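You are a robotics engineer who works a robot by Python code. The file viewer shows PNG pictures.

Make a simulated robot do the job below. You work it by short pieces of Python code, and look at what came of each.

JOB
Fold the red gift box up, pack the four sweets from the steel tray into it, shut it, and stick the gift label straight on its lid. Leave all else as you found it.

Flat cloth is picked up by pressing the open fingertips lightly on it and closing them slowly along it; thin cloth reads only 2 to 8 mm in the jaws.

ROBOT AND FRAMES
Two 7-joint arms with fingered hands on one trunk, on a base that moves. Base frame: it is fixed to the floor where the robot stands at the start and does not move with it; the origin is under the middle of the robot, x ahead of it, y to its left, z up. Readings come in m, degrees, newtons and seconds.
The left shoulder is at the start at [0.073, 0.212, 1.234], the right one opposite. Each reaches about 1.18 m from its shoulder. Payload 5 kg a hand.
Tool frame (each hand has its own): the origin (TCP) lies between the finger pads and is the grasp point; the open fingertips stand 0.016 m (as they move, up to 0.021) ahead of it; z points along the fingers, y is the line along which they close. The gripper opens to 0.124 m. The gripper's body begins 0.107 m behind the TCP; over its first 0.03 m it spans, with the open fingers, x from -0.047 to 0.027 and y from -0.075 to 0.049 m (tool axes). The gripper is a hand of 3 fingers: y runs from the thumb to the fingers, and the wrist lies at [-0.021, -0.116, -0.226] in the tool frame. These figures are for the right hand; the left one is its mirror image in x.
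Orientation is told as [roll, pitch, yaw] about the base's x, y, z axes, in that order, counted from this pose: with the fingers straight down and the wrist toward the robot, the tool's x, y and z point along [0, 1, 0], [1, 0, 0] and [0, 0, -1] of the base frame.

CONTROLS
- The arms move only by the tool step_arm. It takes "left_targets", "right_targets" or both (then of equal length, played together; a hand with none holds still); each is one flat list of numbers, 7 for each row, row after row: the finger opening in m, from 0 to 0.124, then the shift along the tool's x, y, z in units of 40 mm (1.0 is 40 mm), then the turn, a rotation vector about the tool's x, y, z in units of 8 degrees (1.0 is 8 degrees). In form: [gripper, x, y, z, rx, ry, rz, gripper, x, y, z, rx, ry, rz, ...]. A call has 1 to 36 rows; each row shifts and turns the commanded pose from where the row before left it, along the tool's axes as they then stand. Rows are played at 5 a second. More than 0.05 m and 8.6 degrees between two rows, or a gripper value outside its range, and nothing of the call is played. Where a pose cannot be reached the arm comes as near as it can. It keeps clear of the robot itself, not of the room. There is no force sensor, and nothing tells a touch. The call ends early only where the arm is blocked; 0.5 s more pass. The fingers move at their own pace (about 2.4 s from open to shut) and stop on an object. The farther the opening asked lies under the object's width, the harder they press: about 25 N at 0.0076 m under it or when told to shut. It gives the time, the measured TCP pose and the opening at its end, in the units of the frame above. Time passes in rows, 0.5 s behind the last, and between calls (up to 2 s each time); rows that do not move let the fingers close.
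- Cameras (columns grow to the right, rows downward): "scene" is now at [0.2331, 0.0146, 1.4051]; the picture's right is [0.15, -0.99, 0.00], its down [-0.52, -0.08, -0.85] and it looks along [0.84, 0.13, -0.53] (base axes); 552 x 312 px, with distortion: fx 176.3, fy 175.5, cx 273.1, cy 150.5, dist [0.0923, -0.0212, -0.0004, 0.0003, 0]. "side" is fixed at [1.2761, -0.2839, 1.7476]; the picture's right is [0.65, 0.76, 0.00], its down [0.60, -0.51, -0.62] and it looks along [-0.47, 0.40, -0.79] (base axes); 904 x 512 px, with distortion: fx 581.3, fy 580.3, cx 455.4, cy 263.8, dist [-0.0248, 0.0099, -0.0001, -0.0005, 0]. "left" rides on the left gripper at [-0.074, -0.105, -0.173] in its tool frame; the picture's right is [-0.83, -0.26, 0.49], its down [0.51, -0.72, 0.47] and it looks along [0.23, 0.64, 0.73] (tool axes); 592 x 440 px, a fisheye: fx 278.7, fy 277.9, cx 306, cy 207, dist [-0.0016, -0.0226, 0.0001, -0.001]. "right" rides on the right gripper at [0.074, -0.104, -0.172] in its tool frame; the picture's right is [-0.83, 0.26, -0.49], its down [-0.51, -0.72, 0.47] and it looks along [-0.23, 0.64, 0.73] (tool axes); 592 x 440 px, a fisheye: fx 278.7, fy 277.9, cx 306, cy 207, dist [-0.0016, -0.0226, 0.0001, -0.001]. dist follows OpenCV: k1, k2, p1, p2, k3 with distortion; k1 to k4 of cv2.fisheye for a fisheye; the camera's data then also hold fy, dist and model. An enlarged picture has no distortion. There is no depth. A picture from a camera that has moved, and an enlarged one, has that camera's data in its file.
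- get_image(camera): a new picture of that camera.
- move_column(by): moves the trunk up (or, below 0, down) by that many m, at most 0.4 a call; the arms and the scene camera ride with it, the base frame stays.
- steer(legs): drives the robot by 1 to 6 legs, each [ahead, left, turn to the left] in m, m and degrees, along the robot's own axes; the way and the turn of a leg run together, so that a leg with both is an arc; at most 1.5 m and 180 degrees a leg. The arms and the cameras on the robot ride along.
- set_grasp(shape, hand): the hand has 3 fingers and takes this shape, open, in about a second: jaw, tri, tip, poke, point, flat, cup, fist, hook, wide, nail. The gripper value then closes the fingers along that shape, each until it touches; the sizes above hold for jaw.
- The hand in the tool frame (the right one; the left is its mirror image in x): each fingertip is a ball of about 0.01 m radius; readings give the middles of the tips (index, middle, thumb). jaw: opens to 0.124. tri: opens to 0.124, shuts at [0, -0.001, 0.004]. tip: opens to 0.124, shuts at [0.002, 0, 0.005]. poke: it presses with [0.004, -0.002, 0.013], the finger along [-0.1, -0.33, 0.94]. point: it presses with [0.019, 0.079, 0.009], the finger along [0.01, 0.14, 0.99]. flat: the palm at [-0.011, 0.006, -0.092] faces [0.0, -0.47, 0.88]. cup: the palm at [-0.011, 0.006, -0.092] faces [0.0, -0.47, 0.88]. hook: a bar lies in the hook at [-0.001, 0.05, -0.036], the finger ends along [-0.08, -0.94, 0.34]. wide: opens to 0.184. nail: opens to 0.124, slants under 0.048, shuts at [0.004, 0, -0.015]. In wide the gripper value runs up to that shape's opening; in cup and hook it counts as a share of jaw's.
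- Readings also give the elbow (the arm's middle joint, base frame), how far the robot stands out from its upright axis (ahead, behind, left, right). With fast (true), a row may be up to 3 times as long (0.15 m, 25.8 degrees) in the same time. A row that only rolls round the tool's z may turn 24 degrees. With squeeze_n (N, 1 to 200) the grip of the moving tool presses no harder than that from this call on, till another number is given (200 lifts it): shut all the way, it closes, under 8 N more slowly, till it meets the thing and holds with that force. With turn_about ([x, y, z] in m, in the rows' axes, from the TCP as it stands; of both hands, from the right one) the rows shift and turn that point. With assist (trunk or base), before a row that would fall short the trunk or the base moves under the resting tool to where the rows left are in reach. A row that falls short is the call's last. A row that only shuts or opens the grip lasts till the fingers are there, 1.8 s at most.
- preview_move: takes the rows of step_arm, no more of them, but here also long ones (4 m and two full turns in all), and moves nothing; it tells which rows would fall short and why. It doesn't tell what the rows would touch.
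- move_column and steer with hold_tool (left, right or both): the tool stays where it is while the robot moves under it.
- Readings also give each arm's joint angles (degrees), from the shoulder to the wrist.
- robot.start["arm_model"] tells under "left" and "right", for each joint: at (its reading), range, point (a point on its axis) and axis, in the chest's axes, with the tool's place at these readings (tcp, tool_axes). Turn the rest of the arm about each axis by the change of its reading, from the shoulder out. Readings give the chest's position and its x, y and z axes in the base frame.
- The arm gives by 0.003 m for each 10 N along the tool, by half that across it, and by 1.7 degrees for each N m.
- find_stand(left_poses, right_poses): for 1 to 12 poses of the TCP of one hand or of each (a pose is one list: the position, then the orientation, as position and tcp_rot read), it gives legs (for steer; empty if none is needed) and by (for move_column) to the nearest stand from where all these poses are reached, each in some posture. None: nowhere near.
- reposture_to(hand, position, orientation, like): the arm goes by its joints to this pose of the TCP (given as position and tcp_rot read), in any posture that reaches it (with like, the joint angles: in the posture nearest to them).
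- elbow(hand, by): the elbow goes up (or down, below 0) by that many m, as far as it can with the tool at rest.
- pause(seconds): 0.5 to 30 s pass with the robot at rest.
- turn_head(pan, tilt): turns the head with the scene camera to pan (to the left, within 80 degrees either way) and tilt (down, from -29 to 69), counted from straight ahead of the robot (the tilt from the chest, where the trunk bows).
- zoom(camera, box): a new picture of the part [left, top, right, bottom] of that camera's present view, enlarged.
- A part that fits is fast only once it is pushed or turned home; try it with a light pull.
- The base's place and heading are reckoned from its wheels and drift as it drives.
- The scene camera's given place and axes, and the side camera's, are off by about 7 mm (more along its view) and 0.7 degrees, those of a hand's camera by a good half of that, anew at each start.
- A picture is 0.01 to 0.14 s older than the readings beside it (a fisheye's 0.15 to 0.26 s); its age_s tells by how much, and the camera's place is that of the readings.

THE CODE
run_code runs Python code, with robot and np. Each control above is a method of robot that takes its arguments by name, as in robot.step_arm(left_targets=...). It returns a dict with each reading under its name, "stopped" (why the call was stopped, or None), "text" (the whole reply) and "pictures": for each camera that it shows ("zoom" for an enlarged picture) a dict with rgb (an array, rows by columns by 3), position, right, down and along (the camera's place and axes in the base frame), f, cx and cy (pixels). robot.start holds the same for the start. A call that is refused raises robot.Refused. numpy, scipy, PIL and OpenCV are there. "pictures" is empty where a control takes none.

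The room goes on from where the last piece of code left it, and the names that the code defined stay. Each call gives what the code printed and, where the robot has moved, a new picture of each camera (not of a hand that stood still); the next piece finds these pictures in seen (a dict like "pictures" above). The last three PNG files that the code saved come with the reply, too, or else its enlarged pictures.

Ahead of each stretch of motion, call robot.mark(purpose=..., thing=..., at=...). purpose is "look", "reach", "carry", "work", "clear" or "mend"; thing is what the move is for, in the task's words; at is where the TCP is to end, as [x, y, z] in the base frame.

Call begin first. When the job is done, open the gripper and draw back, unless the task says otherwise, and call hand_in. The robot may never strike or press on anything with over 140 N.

Request:
begin()

```text
The code runs in /workdir/runs/start0.
time: 0.0
left_position: [0.7657, 0.3258, 1.0129]
left_tcp_rot: [0.1, -0.1, 0.2]
left_width: 0.1235
left_shape: jaw
left_fingertips: [[-0.0084, 0.0713, 0.0038], [0.0164, 0.0711, 0.0047], [-0.0009, -0.0723, 0.0019]]
left_joint angles: [64.6, 17.7, 3.1, 109.1, 18.7, -109.0, 3.1]
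left_elbow: [0.375, 0.3586, 0.8893]
right_position: [0.6709, -0.3427, 1.0463]
right_tcp_rot: [0.1, 0.1, 0.0]
right_width: 0.1236
right_shape: jaw
right_fingertips: [[0.0089, 0.0701, 0.0041], [-0.0155, 0.0714, 0.0053], [0.0, -0.0716, 0.002]]
right_joint angles: [69.7, 62.5, -26.5, 122.6, -123.9, 89.0, -139.4]
right_elbow: [0.2551, -0.6278, 1.0834]
trunk travel left (down, up): [-0.428, 0.135]
robot x, y, heading: [-0.0043, -0.0027, -0.1]
stands out: [0.862, 0.26, 0.434, 0.725]
chest position: [0.0564, 0.0003, 1.2429]
chest axes: [[0.886, 0.0, -0.4636], [0.0, 1.0, 0.0], [0.4636, 0.0, 0.886]]
head pan, tilt: [8.7, 31.7]
at 0 s; pictures: scene, right, left, side
```

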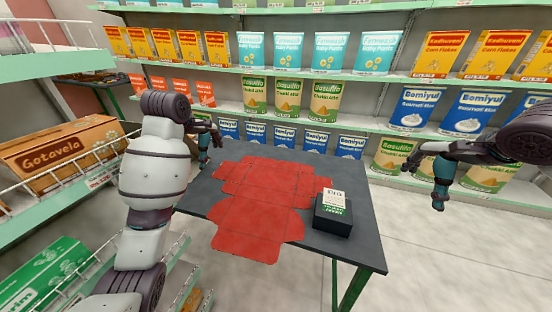

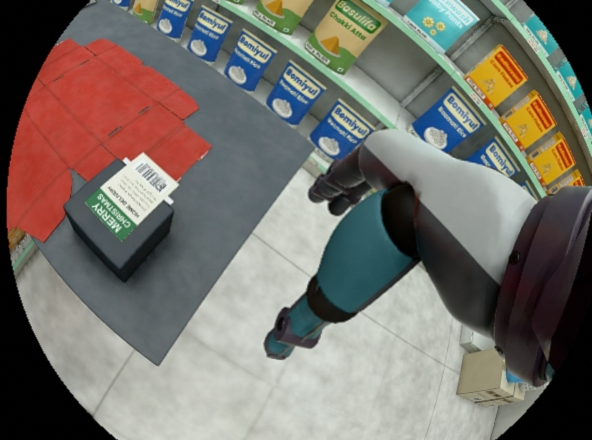

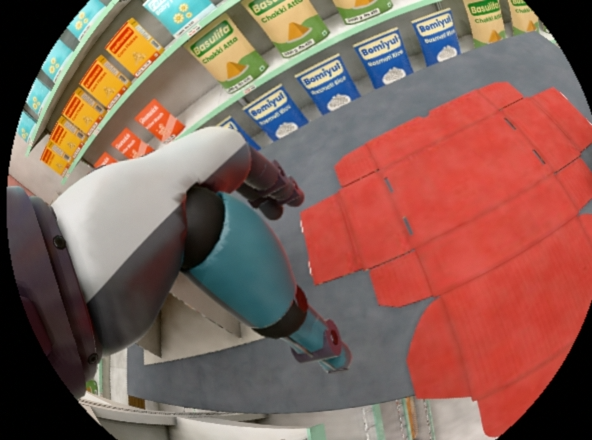

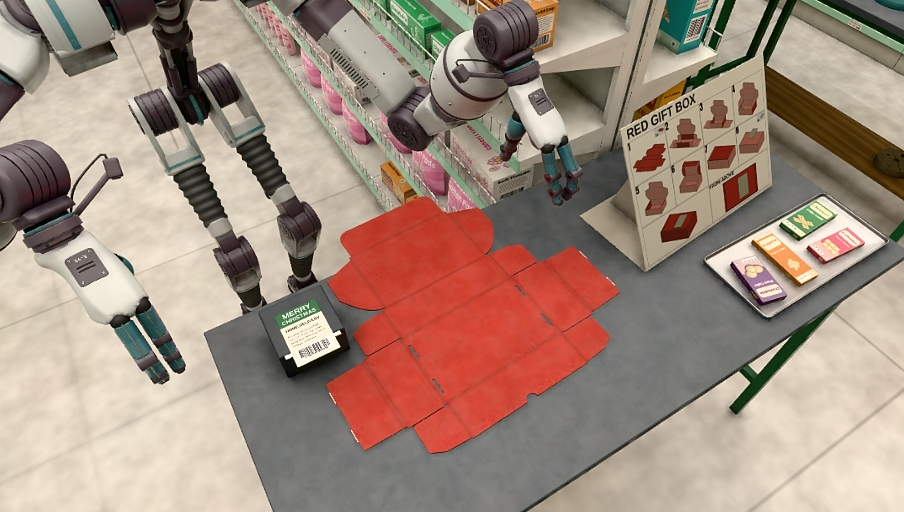

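```python
from PIL import Image
import cv2, json
def sv(p,name):
    Image.fromarray(p['rgb'].astype(np.uint8)).save(name)
print(robot.start.keys())
print(robot.start['arm_model'])
for k,p in robot.start['pictures'].items():
    print(k,{a:(b if a!='rgb' else b.shape) for a,b in p.items()})
r=robot.zoom(camera='side',box=[610,50,790,280]); sv(r['pictures']['zoom'],'z1.png'); print({a:(b if a!='rgb' else b.shape) for a,b in r['pictures']['zoom'].items()})
r=robot.zoom(camera='side',box=[310,180,640,470]); sv(r['pictures']['zoom'],'z2.png')
r=robot.zoom(camera='side',box=[690,180,900,330]); sv(r['pictures']['zoom'],'z3.png')
```

```text
dict_keys(['stopped', 'text', 'time', 'left_position', 'left_tcp_rot', 'left_width', 'left_shape', 'left_fingertips', 'left_joint angles', 'left_elbow', 'right_position', 'right_tcp_rot', 'right_width', 'right_shape', 'right_fingertips', 'right_joint angles', 'right_elbow', 'trunk travel left (down, up)', 'robot x, y, heading', 'stands out', 'chest position', 'chest axes', 'head pan, tilt', 'pictures', 'arm_model'])
{'left': {'at': [64.56, 17.66, 3.06, 109.12, 18.71, -109.05, 3.14], 'range': [[-66.0, 170.0], [-23.0, 147.0], [-147.0, 147.0], [2.0, 144.0], [-164.0, 164.0], [-115.0, 115.0], [-172.0, 172.0]], 'point': [[0.02, 0.1279, 0.0], [0.02, 0.2117, 0.0], [0.1435, 0.2553, -0.0588], [0.4465, 0.3587, -0.1632], [0.4961, 0.3623, -0.0261], [0.529, 0.3469, 0.272], [0.5787, 0.3469, 0.2484]], 'axis': [[0.0, -1.0, 0.0], [0.4296, 0.0, 0.903], [-0.8605, -0.3034, 0.4093], [0.2965, -0.9515, -0.082], [-0.1097, 0.0514, -0.9926], [-0.0234, -0.9985, -0.0491], [-0.9035, 0.0001, 0.4286]], 'slides': [False, False, False, False, False, False, False], 'tcp': [0.7361, 0.3255, 0.1258], 'tool_axes': [[0.0, 1.0, -0.0004], [0.886, 0.0002, 0.4636], [0.4636, -0.0003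, -0.886]]}, 'right': {'at': [69.74, 62.49, -26.5, 122.55, -123.88, 88.99, -139.39], 'range': [[-66.0, 170.0], [-23.0, 147.0], [-147.0, 147.0], [2.0, 144.0], [-164.0, 164.0], [-115.0, 115.0], [-172.0, 172.0]], 'point': [[0.02, -0.128, 0.0], [0.02, -0.2117, 0.0], [0.0822, -0.339, -0.023], [0.2517, -0.6287, -0.0513], [0.3262, -0.5595, 0.0533], [0.4286, -0.3641, 0.2569], [0.4783, -0.3641, 0.2334]], 'axis': [[0.0, -1.0, 0.0], [-0.3463, 0.0, -0.9381], [0.4333, -0.887, -0.16], [-0.5901, -0.4133, 0.6935], [0.3411, 0.6509, 0.6782], [-0.2785, 0.759, -0.5885], [0.9037, -0.0004, -0.4282]], 'slides': [False, False, False, False, False, False, False], 'tcp': [0.6359, -0.3428, 0.1109], 'tool_axes': [[0.0003, 1.0, -0.0003], [0.8858, -0.0001, 0.464], [0.464, -0.0004, -0.8858]]}}
scene {'position': array([0.2331, 0.0146, 1.4051]), 'right': array([ 0.1519, -0.9884,  0.    ]), 'down': array([-0.5195, -0.0798, -0.8508]), 'along': array([ 0.8409,  0.1292, -0.5256]), 'f': 176.3, 'cx': 273.1, 'cy': 150.5, 'fy': 175.5, 'dist': array([ 0.0923, -0.0212, -0.0004,  0.0003,  0.    ]), 'model': 'radial', 'age_s': 0.041, 'rgb': (312, 552, 3)}
right {'position': array([ 0.5662, -0.2707,  1.22  ]), 'right': array([ 0.2618, -0.8296,  0.4933]), 'down': array([-0.7218, -0.5076, -0.4705]), 'along': array([ 0.6406, -0.2328, -0.7317]), 'f': 278.7, 'cx': 306.0, 'cy': 207.0, 'fy': 277.9, 'dist': array([-0.0016, -0.0226,  0.0001, -0.001 ]), 'model': 'fisheye', 'age_s': 0.228, 'rgb': (440, 592, 3)}
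left {'position': array([0.6626, 0.2526, 1.1865]), 'right': array([-0.2613, -0.8303, -0.4921]), 'down': array([-0.721 ,  0.5069, -0.4724]), 'along': array([ 0.6418,  0.2313, -0.7311]), 'f': 278.7, 'cx': 306.0, 'cy': 207.0, 'fy': 277.9, 'dist': array([-0.0016, -0.0226,  0.0001, -0.001 ]), 'model': 'fisheye', 'age_s': 0.204, 'rgb': (440, 592, 3)}
side {'position': array([ 1.2761, -0.2839,  1.7476]), 'right': array([0.647 , 0.7625, 0.    ]), 'down': array([ 0.5987, -0.508 , -0.6192]), 'along': array([-0.4722,  0.4006, -0.7852]), 'f': 581.3, 'cx': 455.4, 'cy': 263.8, 'fy': 580.3, 'dist': array([-0.0248,  0.0099, -0.0001, -0.0005,  0.    ]), 'model': 'radial', 'age_s': 0.033, 'rgb': (512, 904, 3)}
{'position': array([ 1.2761, -0.2839,  1.7476]), 'right': array([0.647 , 0.7625, 0.    ]), 'down': array([ 0.5987, -0.508 , -0.6192]), 'along': array([-0.4722,  0.4006, -0.7852]), 'f': 1281.5, 'cx': -91.7, 'cy': 476.7, 'age_s': 0.033, 'rgb': (513, 904, 3)}
at 0 s; pictures: z1.png, z2.png, z3.png
```

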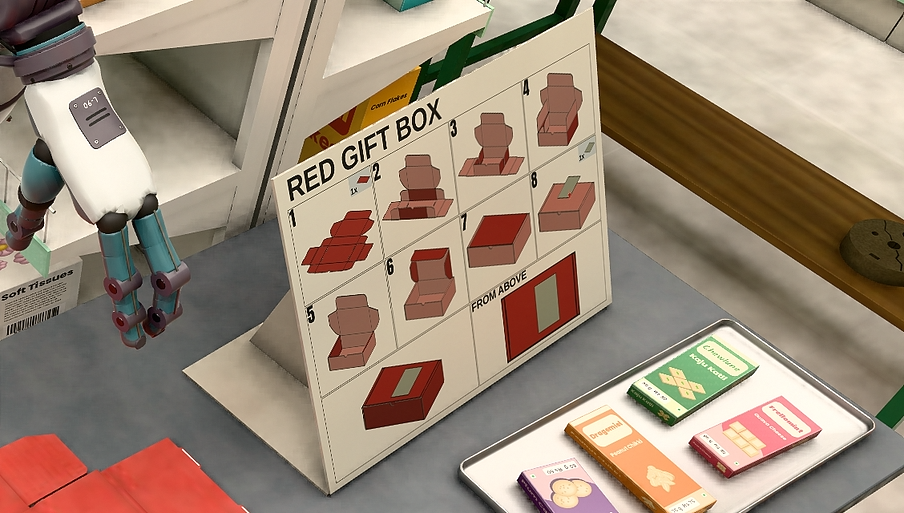

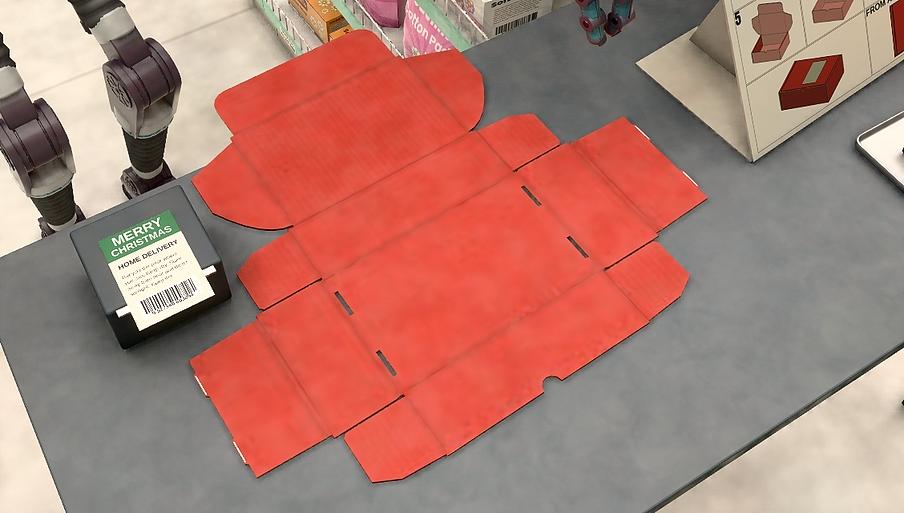

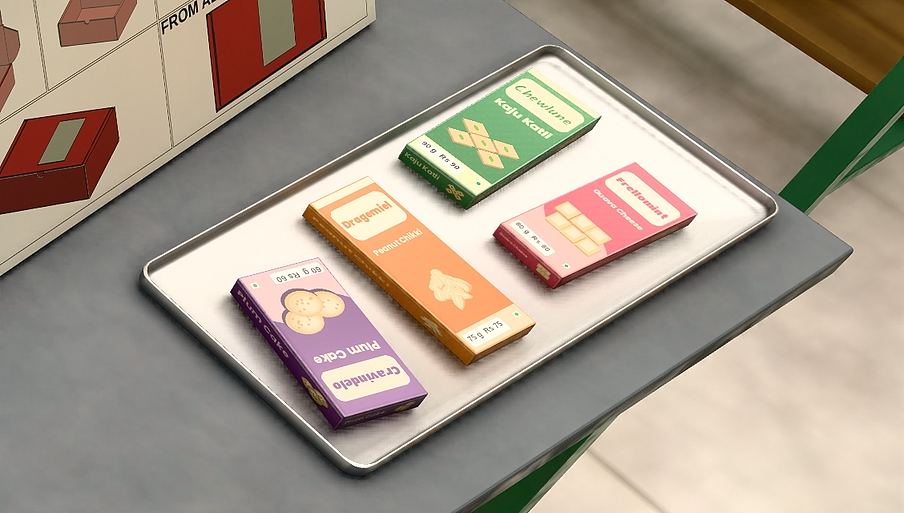

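```python
r=robot.zoom(camera='side',box=[620,100,730,180]); sv(r['pictures']['zoom'],'z1.png')
r=robot.zoom(camera='side',box=[685,65,785,165]); sv(r['pictures']['zoom'],'z2.png')
r=robot.zoom(camera='side',box=[630,140,780,255]); sv(r['pictures']['zoom'],'z3.png')
```

```text
at 0 s; pictures: z1.png, z2.png, z3.png
```

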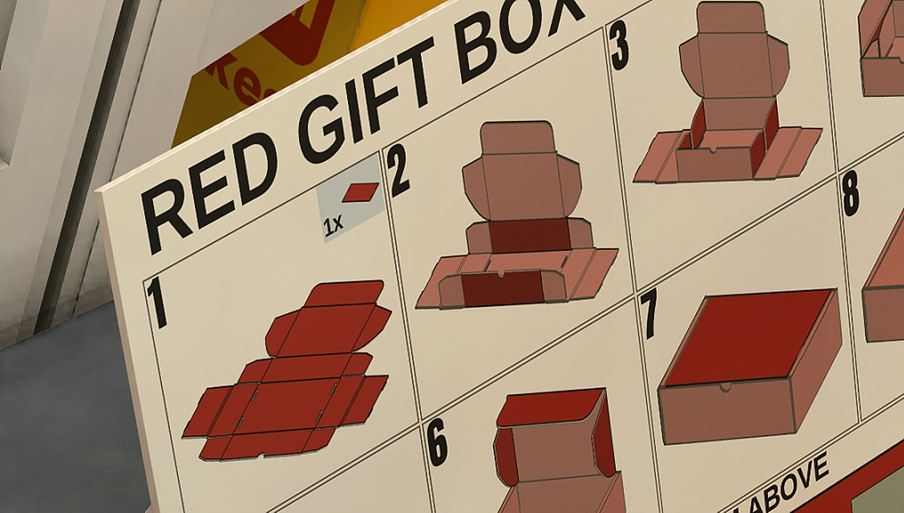

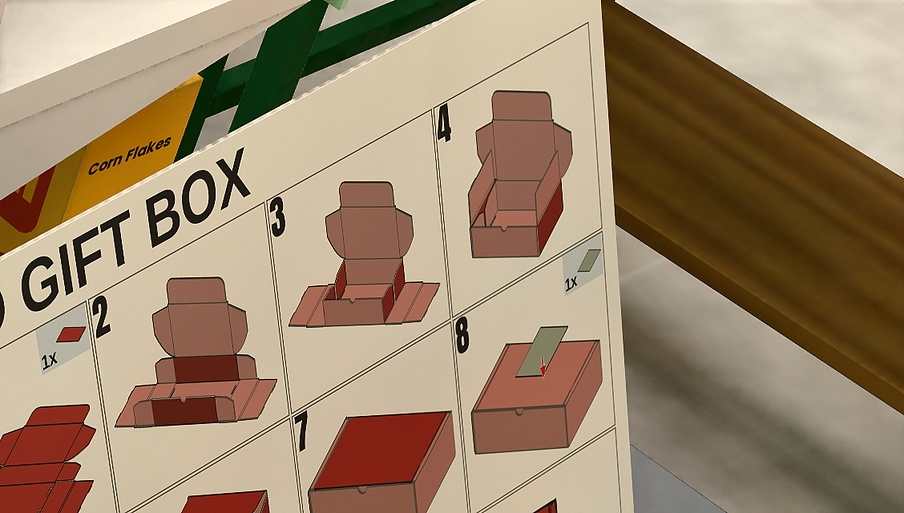

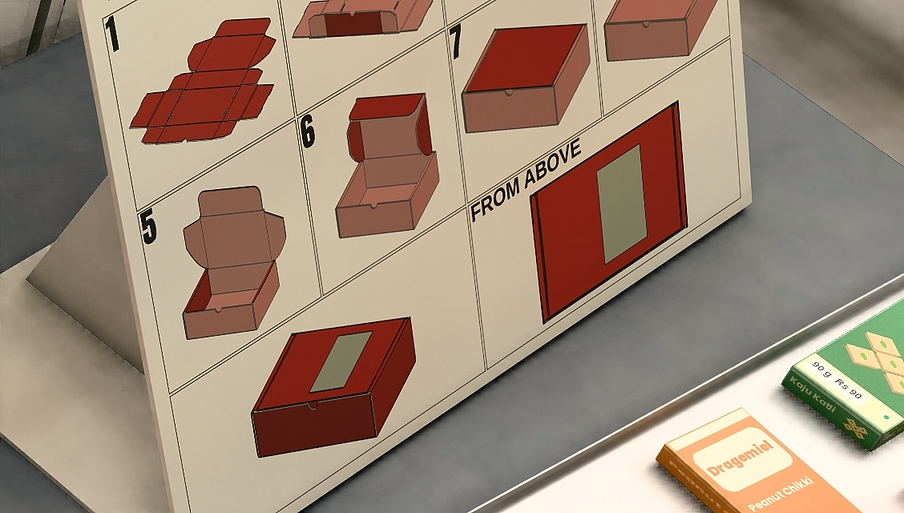

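```python
P={}
r=robot.zoom(camera='scene',box=[190,140,370,275]); P['sc']=r['pictures']['zoom']; sv(P['sc'],'z1.png')
r=robot.zoom(camera='side',box=[240,185,640,465]); P['si']=r['pictures']['zoom']; sv(P['si'],'z2.png')
r=robot.zoom(camera='side',box=[240,275,370,385]); P['lab']=r['pictures']['zoom']; sv(P['lab'],'z3.png')
for k,p in P.items(): print(k,{a:(b if a!='rgb' else b.shape) for a,b in p.items()})
```

```text
sc {'position': array([0.2331, 0.0146, 1.4051]), 'right': array([ 0.1519, -0.9884,  0.    ]), 'down': array([-0.5195, -0.0798, -0.8508]), 'along': array([ 0.8409,  0.1292, -0.5256]), 'f': 422.9, 'cx': 260.5, 'cy': 25.3, 'age_s': 0.041, 'rgb': (315, 552, 3)}
si {'position': array([ 1.2761, -0.2839,  1.7476]), 'right': array([0.647 , 0.7625, 0.    ]), 'down': array([ 0.5987, -0.508 , -0.6192]), 'along': array([-0.4722,  0.4006, -0.7852]), 'f': 1057.6, 'cx': 480.0, 'cy': 144.0, 'age_s': 0.033, 'rgb': (513, 904, 3)}
lab {'position': array([ 1.2761, -0.2839,  1.7476]), 'right': array([0.647 , 0.7625, 0.    ]), 'down': array([ 0.5987, -0.508 , -0.6192]), 'along': array([-0.4722,  0.4006, -0.7852]), 'f': 2694.0, 'cx': 1150.9, 'cy': -52.1, 'age_s': 0.033, 'rgb': (513, 904, 3)}
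at 0 s; pictures: z1.png, z2.png, z3.png
```

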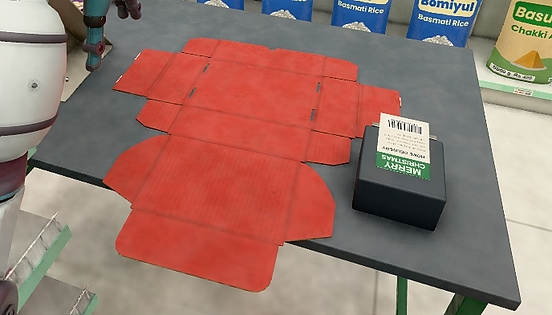

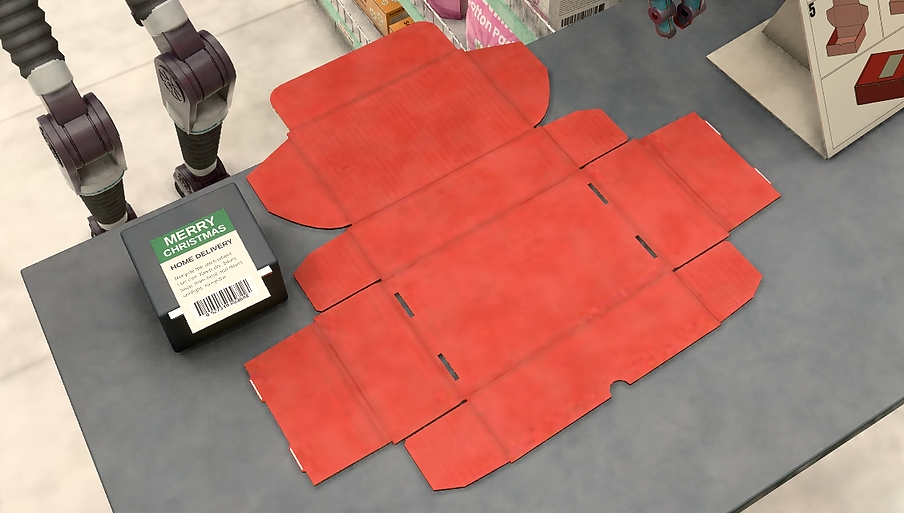

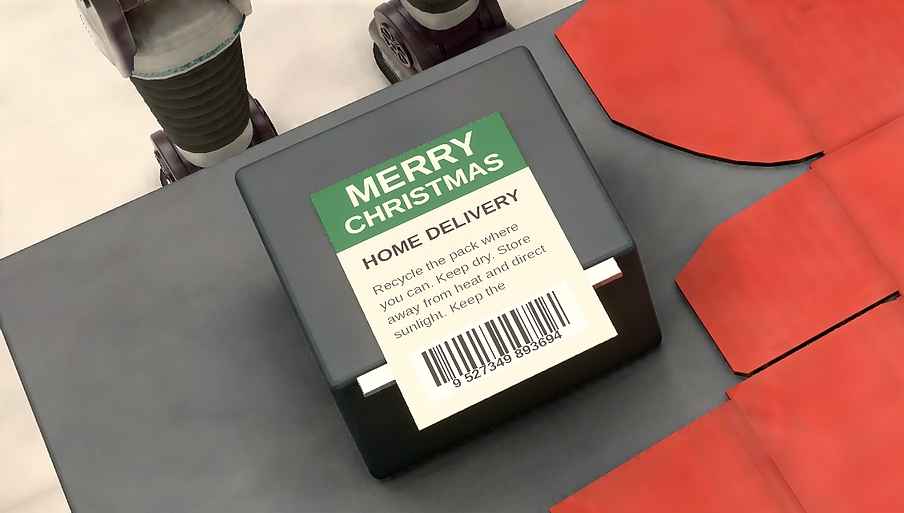

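```python
lib = r'''
import numpy as np, cv2
from PIL import Image, ImageDraw
from scipy.spatial.transform import Rotation as Rot
def sv(p,name):
    a=p['rgb'] if isinstance(p,dict) else p
    Image.fromarray(np.clip(a,0,255).astype(np.uint8)).save(name)
def Kof(p): return np.array([[p['f'],0,p['cx']],[0,p.get('fy',p['f']),p['cy']],[0,0,1.]])
def Rof(p): return np.array([p['right'],p['down'],p['along']],float)
def ray(p,uv):
    uv=np.array(uv,float).reshape(-1,1,2); K=Kof(p)
    m=p.get('model')
    if m=='fisheye': n=cv2.fisheye.undistortPoints(uv,K,np.array(p['dist'],float)[:4]).reshape(-1,2)
    elif m=='radial': n=cv2.undistortPoints(uv,K,np.array(p['dist'],float)).reshape(-1,2)
    else: n=(uv.reshape(-1,2)-[p['cx'],p['cy']])/[K[0,0],K[1,1]]
    d=np.c_[n,np.ones(len(n))]@Rof(p)
    return d/np.linalg.norm(d,axis=1)[:,None]
def proj(p,X):
    X=np.array(X,float).reshape(-1,3); c=(X-p['position'])@Rof(p).T; K=Kof(p); m=p.get('model')
    if m=='fisheye':
        r=np.hypot(c[:,0],c[:,1])+1e-12; th=np.arctan2(r,c[:,2]); k=p['dist']
        td=th*(1+k[0]*th**2+k[1]*th**4+k[2]*th**6+k[3]*th**8)
        n=c[:,:2]*(td/r)[:,None]
    else:
        n=c[:,:2]/c[:,2:3]
        if m=='radial':
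            k1,k2,p1,p2,k3=p['dist']; x,y=n.T; r2=x*x+y*y; g=1+k1*r2+k2*r2**2+k3*r2**3
            n=np.c_[x*g+2*p1*x*y+p2*(r2+2*x*x),y*g+p1*(r2+2*y*y)+2*p2*x*y]
    return n*[K[0,0],K[1,1]]+[K[0,2],K[1,2]]
def onz(p,uv,z):
    d=ray(p,uv); t=(z-p['position'][2])/d[:,2]; return p['position']+d*t[:,None]
def tri(*obs):
    A=np.zeros((3,3));b=np.zeros(3);L=[]
    for p,uv in obs:
        d=ray(p,uv)[0]; M=np.eye(3)-np.outer(d,d); A+=M; b+=M@p['position']; L.append((M,p['position']))
    X=np.linalg.solve(A,b); return X,max(np.linalg.norm(M@(X-o)) for M,o in L)
def ortho(p,z,x0,x1,y0,y1,res=0.001):
    # image: up = +x, left = +y
    xs=np.arange(x1,x0,-res); ys=np.arange(y1,y0,-res)
    X,Y=np.meshgrid(xs,ys,indexing='ij')
    uv=proj(p,np.c_[X.ravel(),Y.ravel(),np.full(X.size,z)]).astype(np.float32).reshape(X.shape+(2,))
    return cv2.remap(p['rgb'].astype(np.uint8),uv[...,0],uv[...,1],cv2.INTER_CUBIC)
'''
open('lib.py','w').write(lib); exec(lib)
np.set_printoptions(precision=4,suppress=True,linewidth=150)
pairs=[((520,303),(21,271)),((283,243),(287,131)),((333,237),(246,177)),((104,181),(522,42)),((136,121),(627,138)),((113,89),(695,111)),((146,49),(780,196)),((400,89),(315,485)),((276,49),(617,383)),((349,163),(295,277))]
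for a,b in pairs: print(a,b,*tri((P['sc'],a),(P['si'],b)))
S0=robot.start['pictures']
```

```text
(520, 303) (21, 271) [ 0.5485 -0.2714  0.827 ] 0.003519007128163324
(283, 243) (287, 131) [0.5757 0.0328 0.836 ] 0.0028393784354622236
(333, 237) (246, 177) [ 0.5977 -0.0359  0.8323] 0.002286402673881427
(104, 181) (522, 42) [0.6374 0.3281 0.8307] 0.004634594896861603
(136, 121) (627, 138) [0.8046 0.3465 0.7955] 0.00827221879973781
(113, 89) (695, 111) [0.846  0.407  0.8355] 0.008251663882285855
(146, 49) (780, 196) [0.9855 0.3889 0.8389] 0.010851026146095967
(400, 89) (315, 485) [ 0.9289 -0.1702  0.8441] 0.005797791837775155
(276, 49) (617, 383) [1.0293 0.0965 0.8446] 0.004701399117776833
(349, 163) (295, 277) [ 0.7351 -0.0637  0.8308] 0.0043098332605529255
at 0 s; pictures: none, as the robot has not moved
```

```python
def grid(img,x0,x1,y0,y1,res,step=0.05):
    im=Image.fromarray(img); d=ImageDraw.Draw(im)
    for x in np.arange(np.ceil(x0/step)*step,x1,step):
        v=(x1-x)/res; d.line([(0,v),(8,v)],fill=(255,255,0)); d.text((10,v-5),'%.2f'%x,fill=(255,255,0))
    for y in np.arange(np.ceil(y0/step)*step,y1,step):
        u=(y1-y)/res; d.line([(u,0),(u,8)],fill=(255,255,0)); d.text((u-10,10),'%.2f'%y,fill=(255,255,0))
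    return np.array(im)
o=ortho(P['si'],0.834,0.45,1.1,-0.25,0.5,0.0007); sv(grid(o,0.45,1.1,-0.25,0.5,0.0007),'z1.png')
o=ortho(S0['side'],0.83,0.4,1.25,-0.4,1.1,0.0013); sv(grid(o,0.4,1.25,-0.4,1.1,0.0013,0.1),'z2.png')
r=robot.zoom(camera='side',box=[320,350,450,460]); sv(r['pictures']['zoom'],'z3.png')
```

```text
at 0 s; pictures: z1.png, z2.png, z3.png
```

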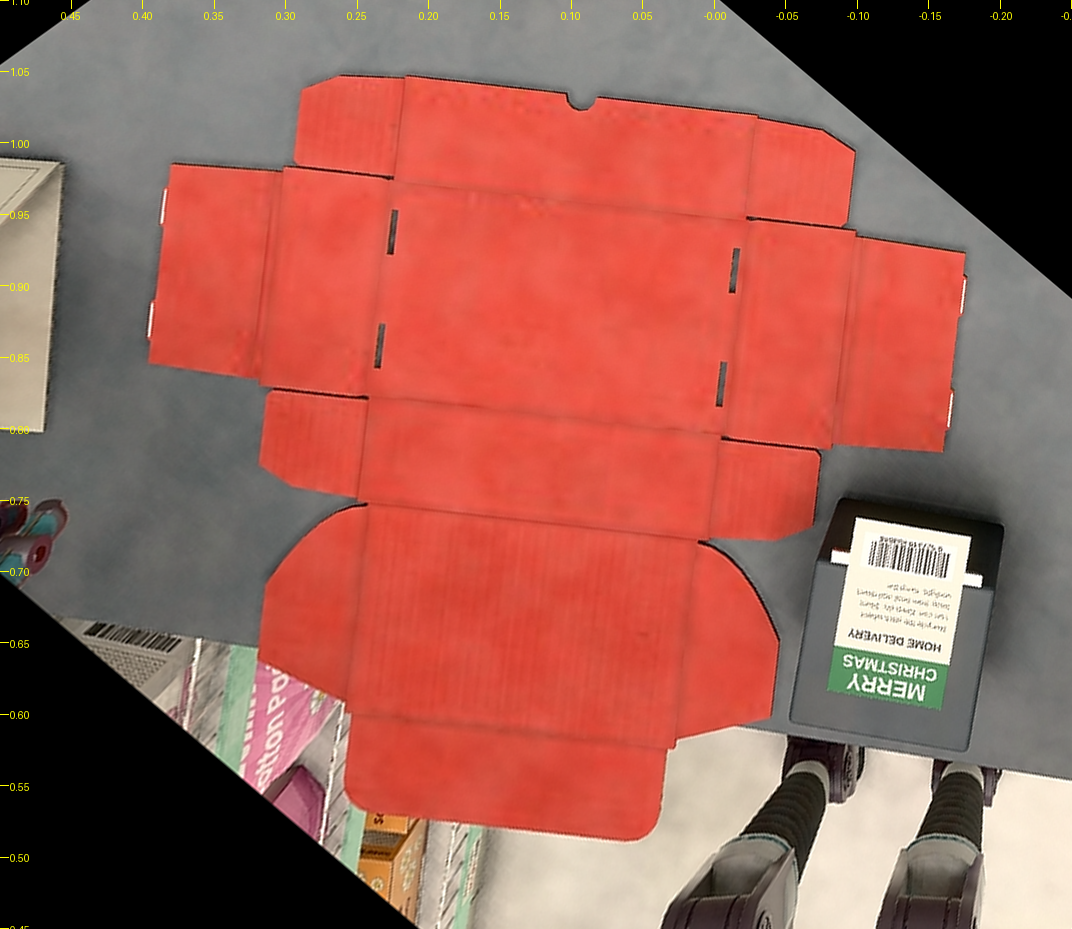

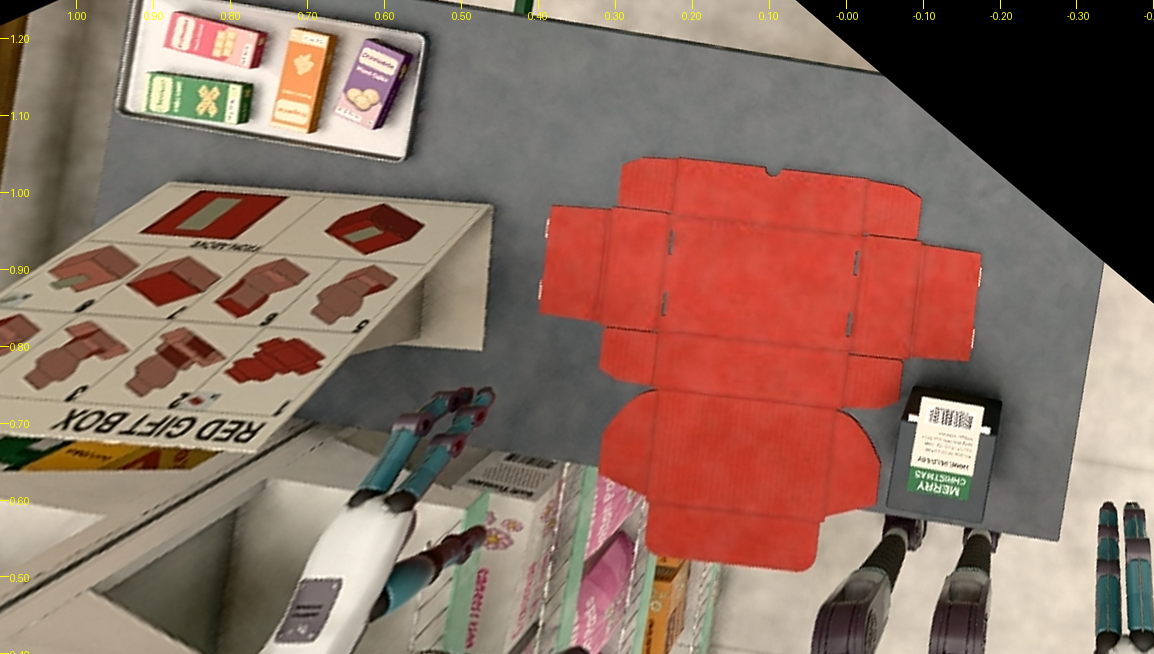

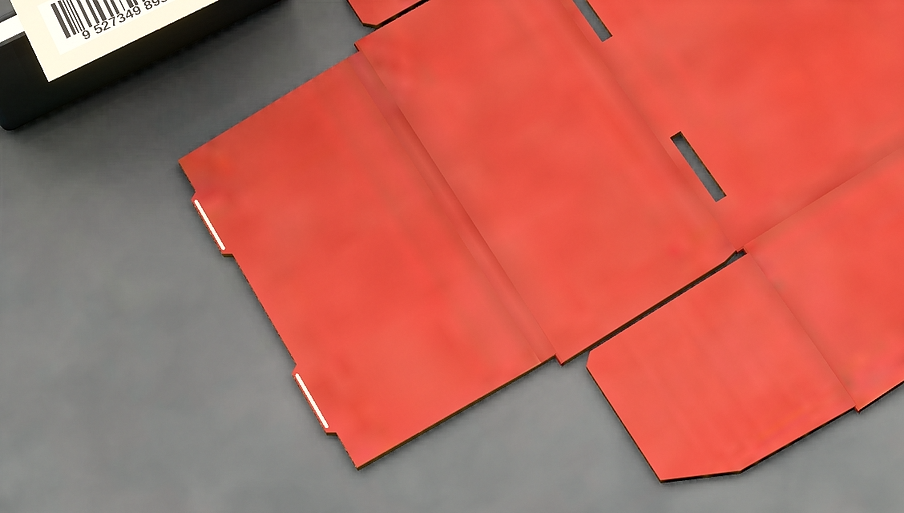

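```python
r=robot.zoom(camera='side',box=[480,90,620,215]); P['lh']=r['pictures']['zoom']; sv(P['lh'],'z1.png')
r=robot.zoom(camera='side',box=[70,280,230,400]); P['rh']=r['pictures']['zoom']; sv(P['rh'],'z2.png')
r=robot.zoom(camera='left',box=[220,130,440,390]); P['lc']=r['pictures']['zoom']; sv(P['lc'],'z3.png')
print({a:(b if a!='rgb' else b.shape) for a,b in P['lc'].items()})
```

```text
{'position': array([0.6626, 0.2526, 1.1865]), 'right': array([-0.2613, -0.8303, -0.4921]), 'down': array([-0.721 ,  0.5069, -0.4724]), 'along': array([ 0.6418,  0.2313, -0.7311]), 'f': 499.7, 'cx': 231.8, 'cy': 155.0, 'age_s': 0.204, 'rgb': (592, 592, 3)}
at 0 s; pictures: z1.png, z2.png, z3.png
```

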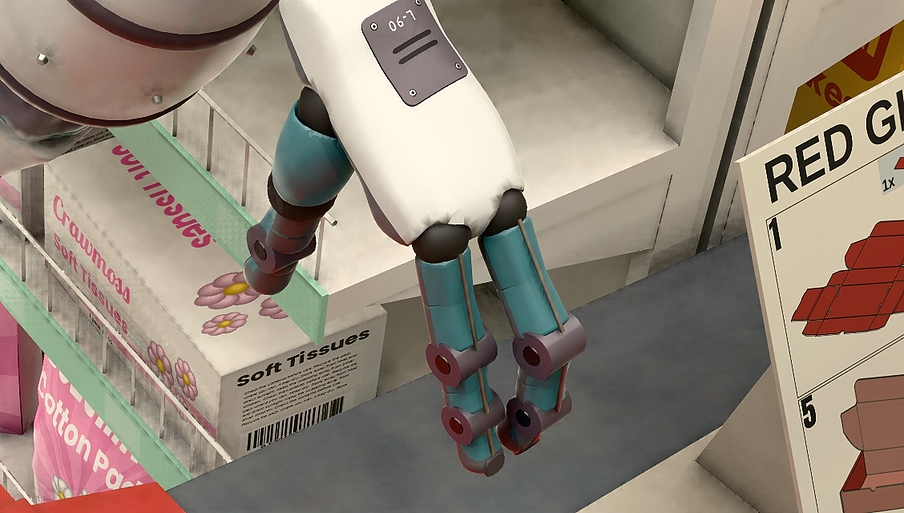

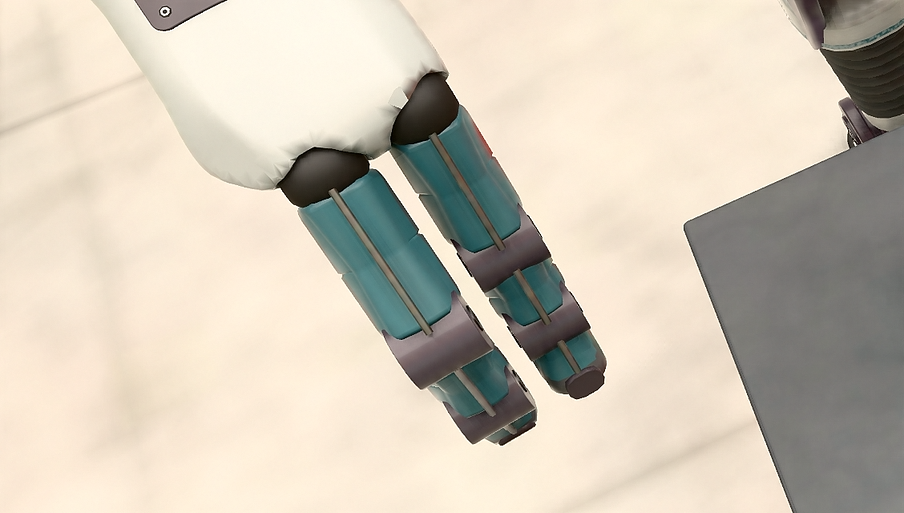

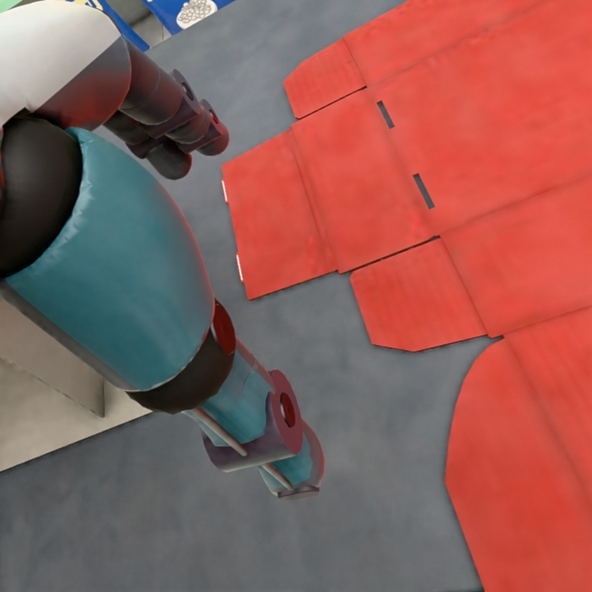

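```python
Z=[]
for box in ([320,340,500,460],[440,290,640,410],[470,225,640,330],[320,250,500,360],[330,190,520,295],[390,280,570,390]):
    Z.append(robot.zoom(camera='side',box=box)['pictures']['zoom'])
def mosaic(ps,z,c,ang,u0,u1,v0,v1,res):
    # frame: u ahead (image up), v left (image left)
    us=np.arange(u1,u0,-res); vs=np.arange(v1,v0,-res); U,V=np.meshgrid(us,vs,indexing='ij')
    ca,sa=np.cos(ang),np.sin(ang)
    X=np.c_[(c[0]+ca*U-sa*V).ravel(),(c[1]+sa*U+ca*V).ravel(),np.full(U.size,z)]
    out=np.zeros(U.shape+(3,),np.uint8); best=np.zeros(U.shape)
    for p in ps:
        uv=proj(p,X).astype(np.float32).reshape(U.shape+(2,)); h,w=p['rgb'].shape[:2]
        im=cv2.remap(p['rgb'].astype(np.uint8),uv[...,0],uv[...,1],cv2.INTER_CUBIC)
        sc=np.minimum(np.minimum(uv[...,0],w-1-uv[...,0]),np.minimum(uv[...,1],h-1-uv[...,1]))
        m=sc>best; out[m]=im[m]; best[m]=sc[m]
    return out
ang=np.radians(-6.8); c=[0.883,0.108]
o=mosaic(Z,0.834,c,ang,-0.38,0.17,-0.3,0.3,0.0004)
sv(o,'z1.png'); print(o.shape)
```

```text
(1375, 1500, 3)
at 0 s; pictures: z1.png
```

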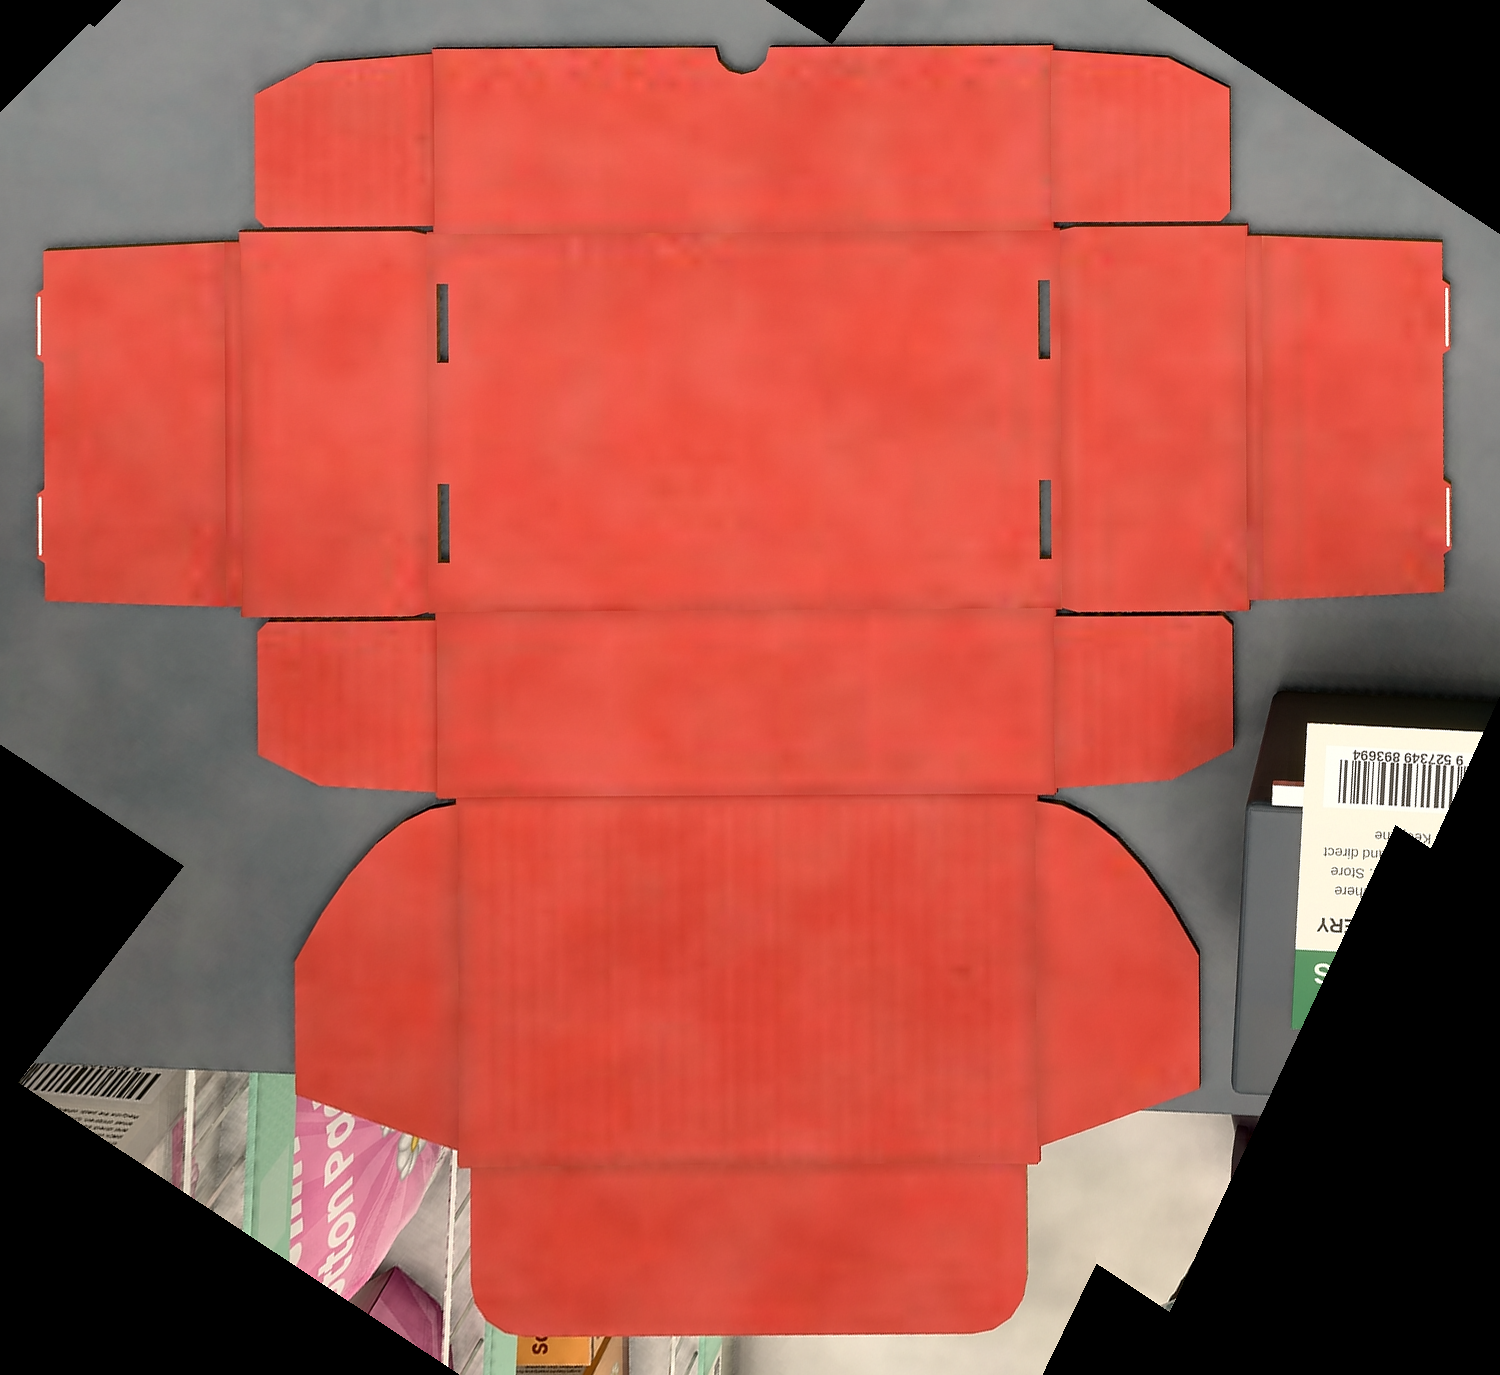

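```python
r=robot.zoom(camera='scene',box=[300,100,552,312]); P['a']=r['pictures']['zoom']; sv(cv2.resize(P['a']['rgb'],None,fx=2,fy=2,interpolation=cv2.INTER_CUBIC),'z1.png')
o=ortho(S0['scene'],0.0,-0.2,3.0,-2.5,1.5,0.004); sv(grid(o,-0.2,3.0,-2.5,1.5,0.004,0.25),'z2.png')
o=ortho(S0['side'],0.0,-0.8,2.0,-1.0,2.5,0.0035); sv(grid(o,-0.8,2.0,-1.0,2.5,0.0035,0.25),'z3.png')
```

```text
at 0 s; pictures: z1.png, z2.png, z3.png
```

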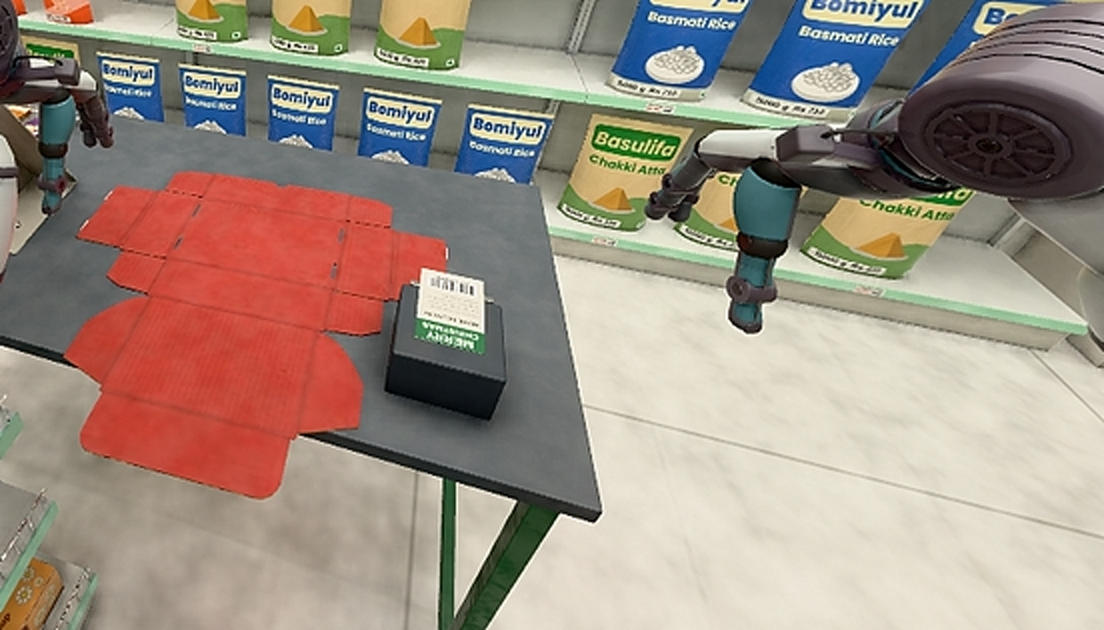

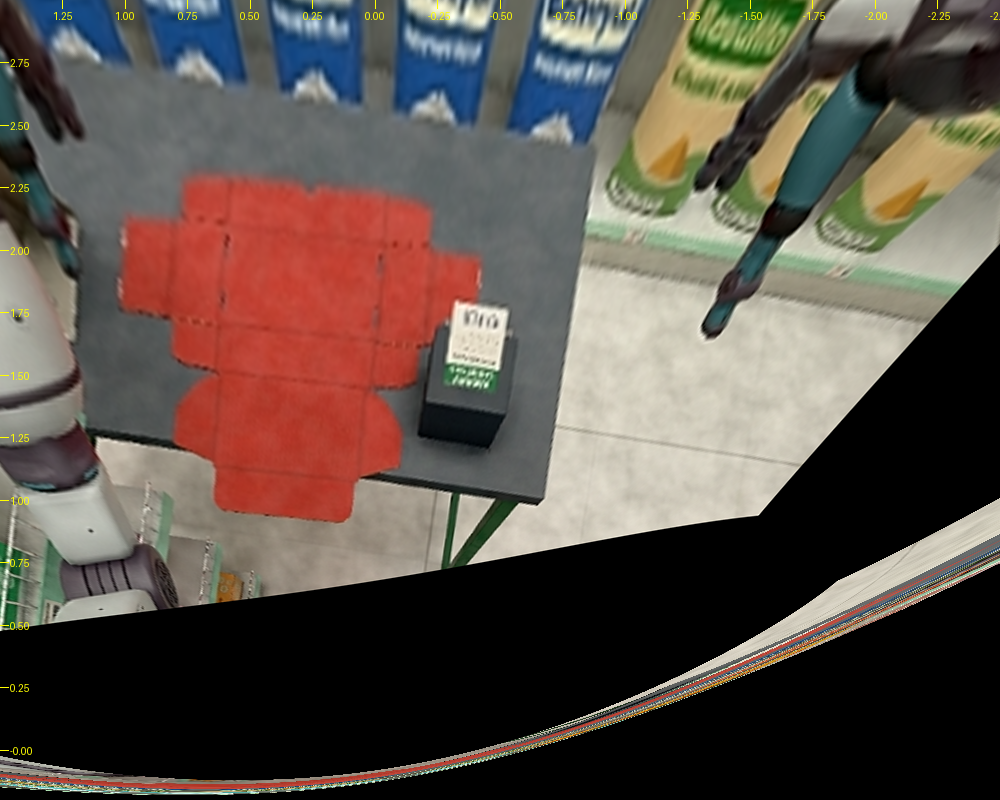

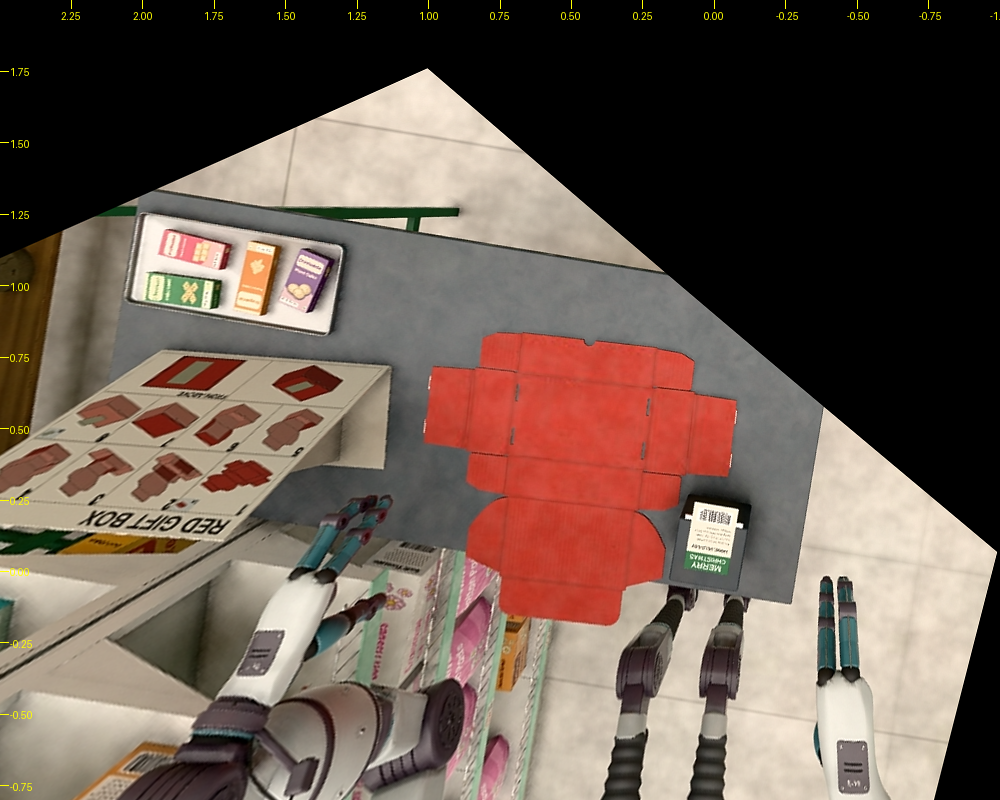

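```python
robot.mark(purpose='look',thing='floor round the table',at=robot.start['right_position'])
r=robot.turn_head(pan=-55,tilt=42); print(r['text'])
p=r['pictures'].get('scene') or robot.get_image(camera='scene')['pictures']['scene']
P['floor']=p
o=ortho(p,0.0,-0.8,2.4,-3,0.5,0.004); sv(grid(o,-0.8,2.4,-3,0.5,0.004,0.25),'z2.png')
```

```text
time: 1.7
left_position: [0.7657, 0.3258, 1.0129]
left_tcp_rot: [0.1, -0.1, 0.2]
left_width: 0.1235
left_shape: jaw
left_fingertips: [[-0.0084, 0.0713, 0.0038], [0.0164, 0.0711, 0.0047], [-0.0009, -0.0723, 0.0019]]
left_joint angles: [64.6, 17.7, 3.1, 109.1, 18.7, -109.0, 3.1]
left_elbow: [0.375, 0.3586, 0.8893]
right_position: [0.6709, -0.3427, 1.0463]
right_tcp_rot: [0.1, 0.1, 0.0]
right_width: 0.1234
right_shape: jaw
right_fingertips: [[0.0089, 0.0701, 0.0041], [-0.0155, 0.0714, 0.0053], [0.0, -0.0716, 0.002]]
right_joint angles: [69.7, 62.5, -26.5, 122.5, -123.9, 89.0, -139.4]
right_elbow: [0.2551, -0.6278, 1.0834]
trunk travel left (down, up): [-0.428, 0.135]
robot x, y, heading: [-0.0043, -0.0027, -0.1]
stands out: [0.862, 0.26, 0.434, 0.725]
chest position: [0.0564, 0.0003, 1.2429]
chest axes: [[0.886, 0.0, -0.4636], [0.0, 1.0, 0.0], [0.4636, 0.0, 0.886]]
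head pan, tilt: [-55.1, 42.0]
at 2 s; pictures: scene, side, z2.png
```

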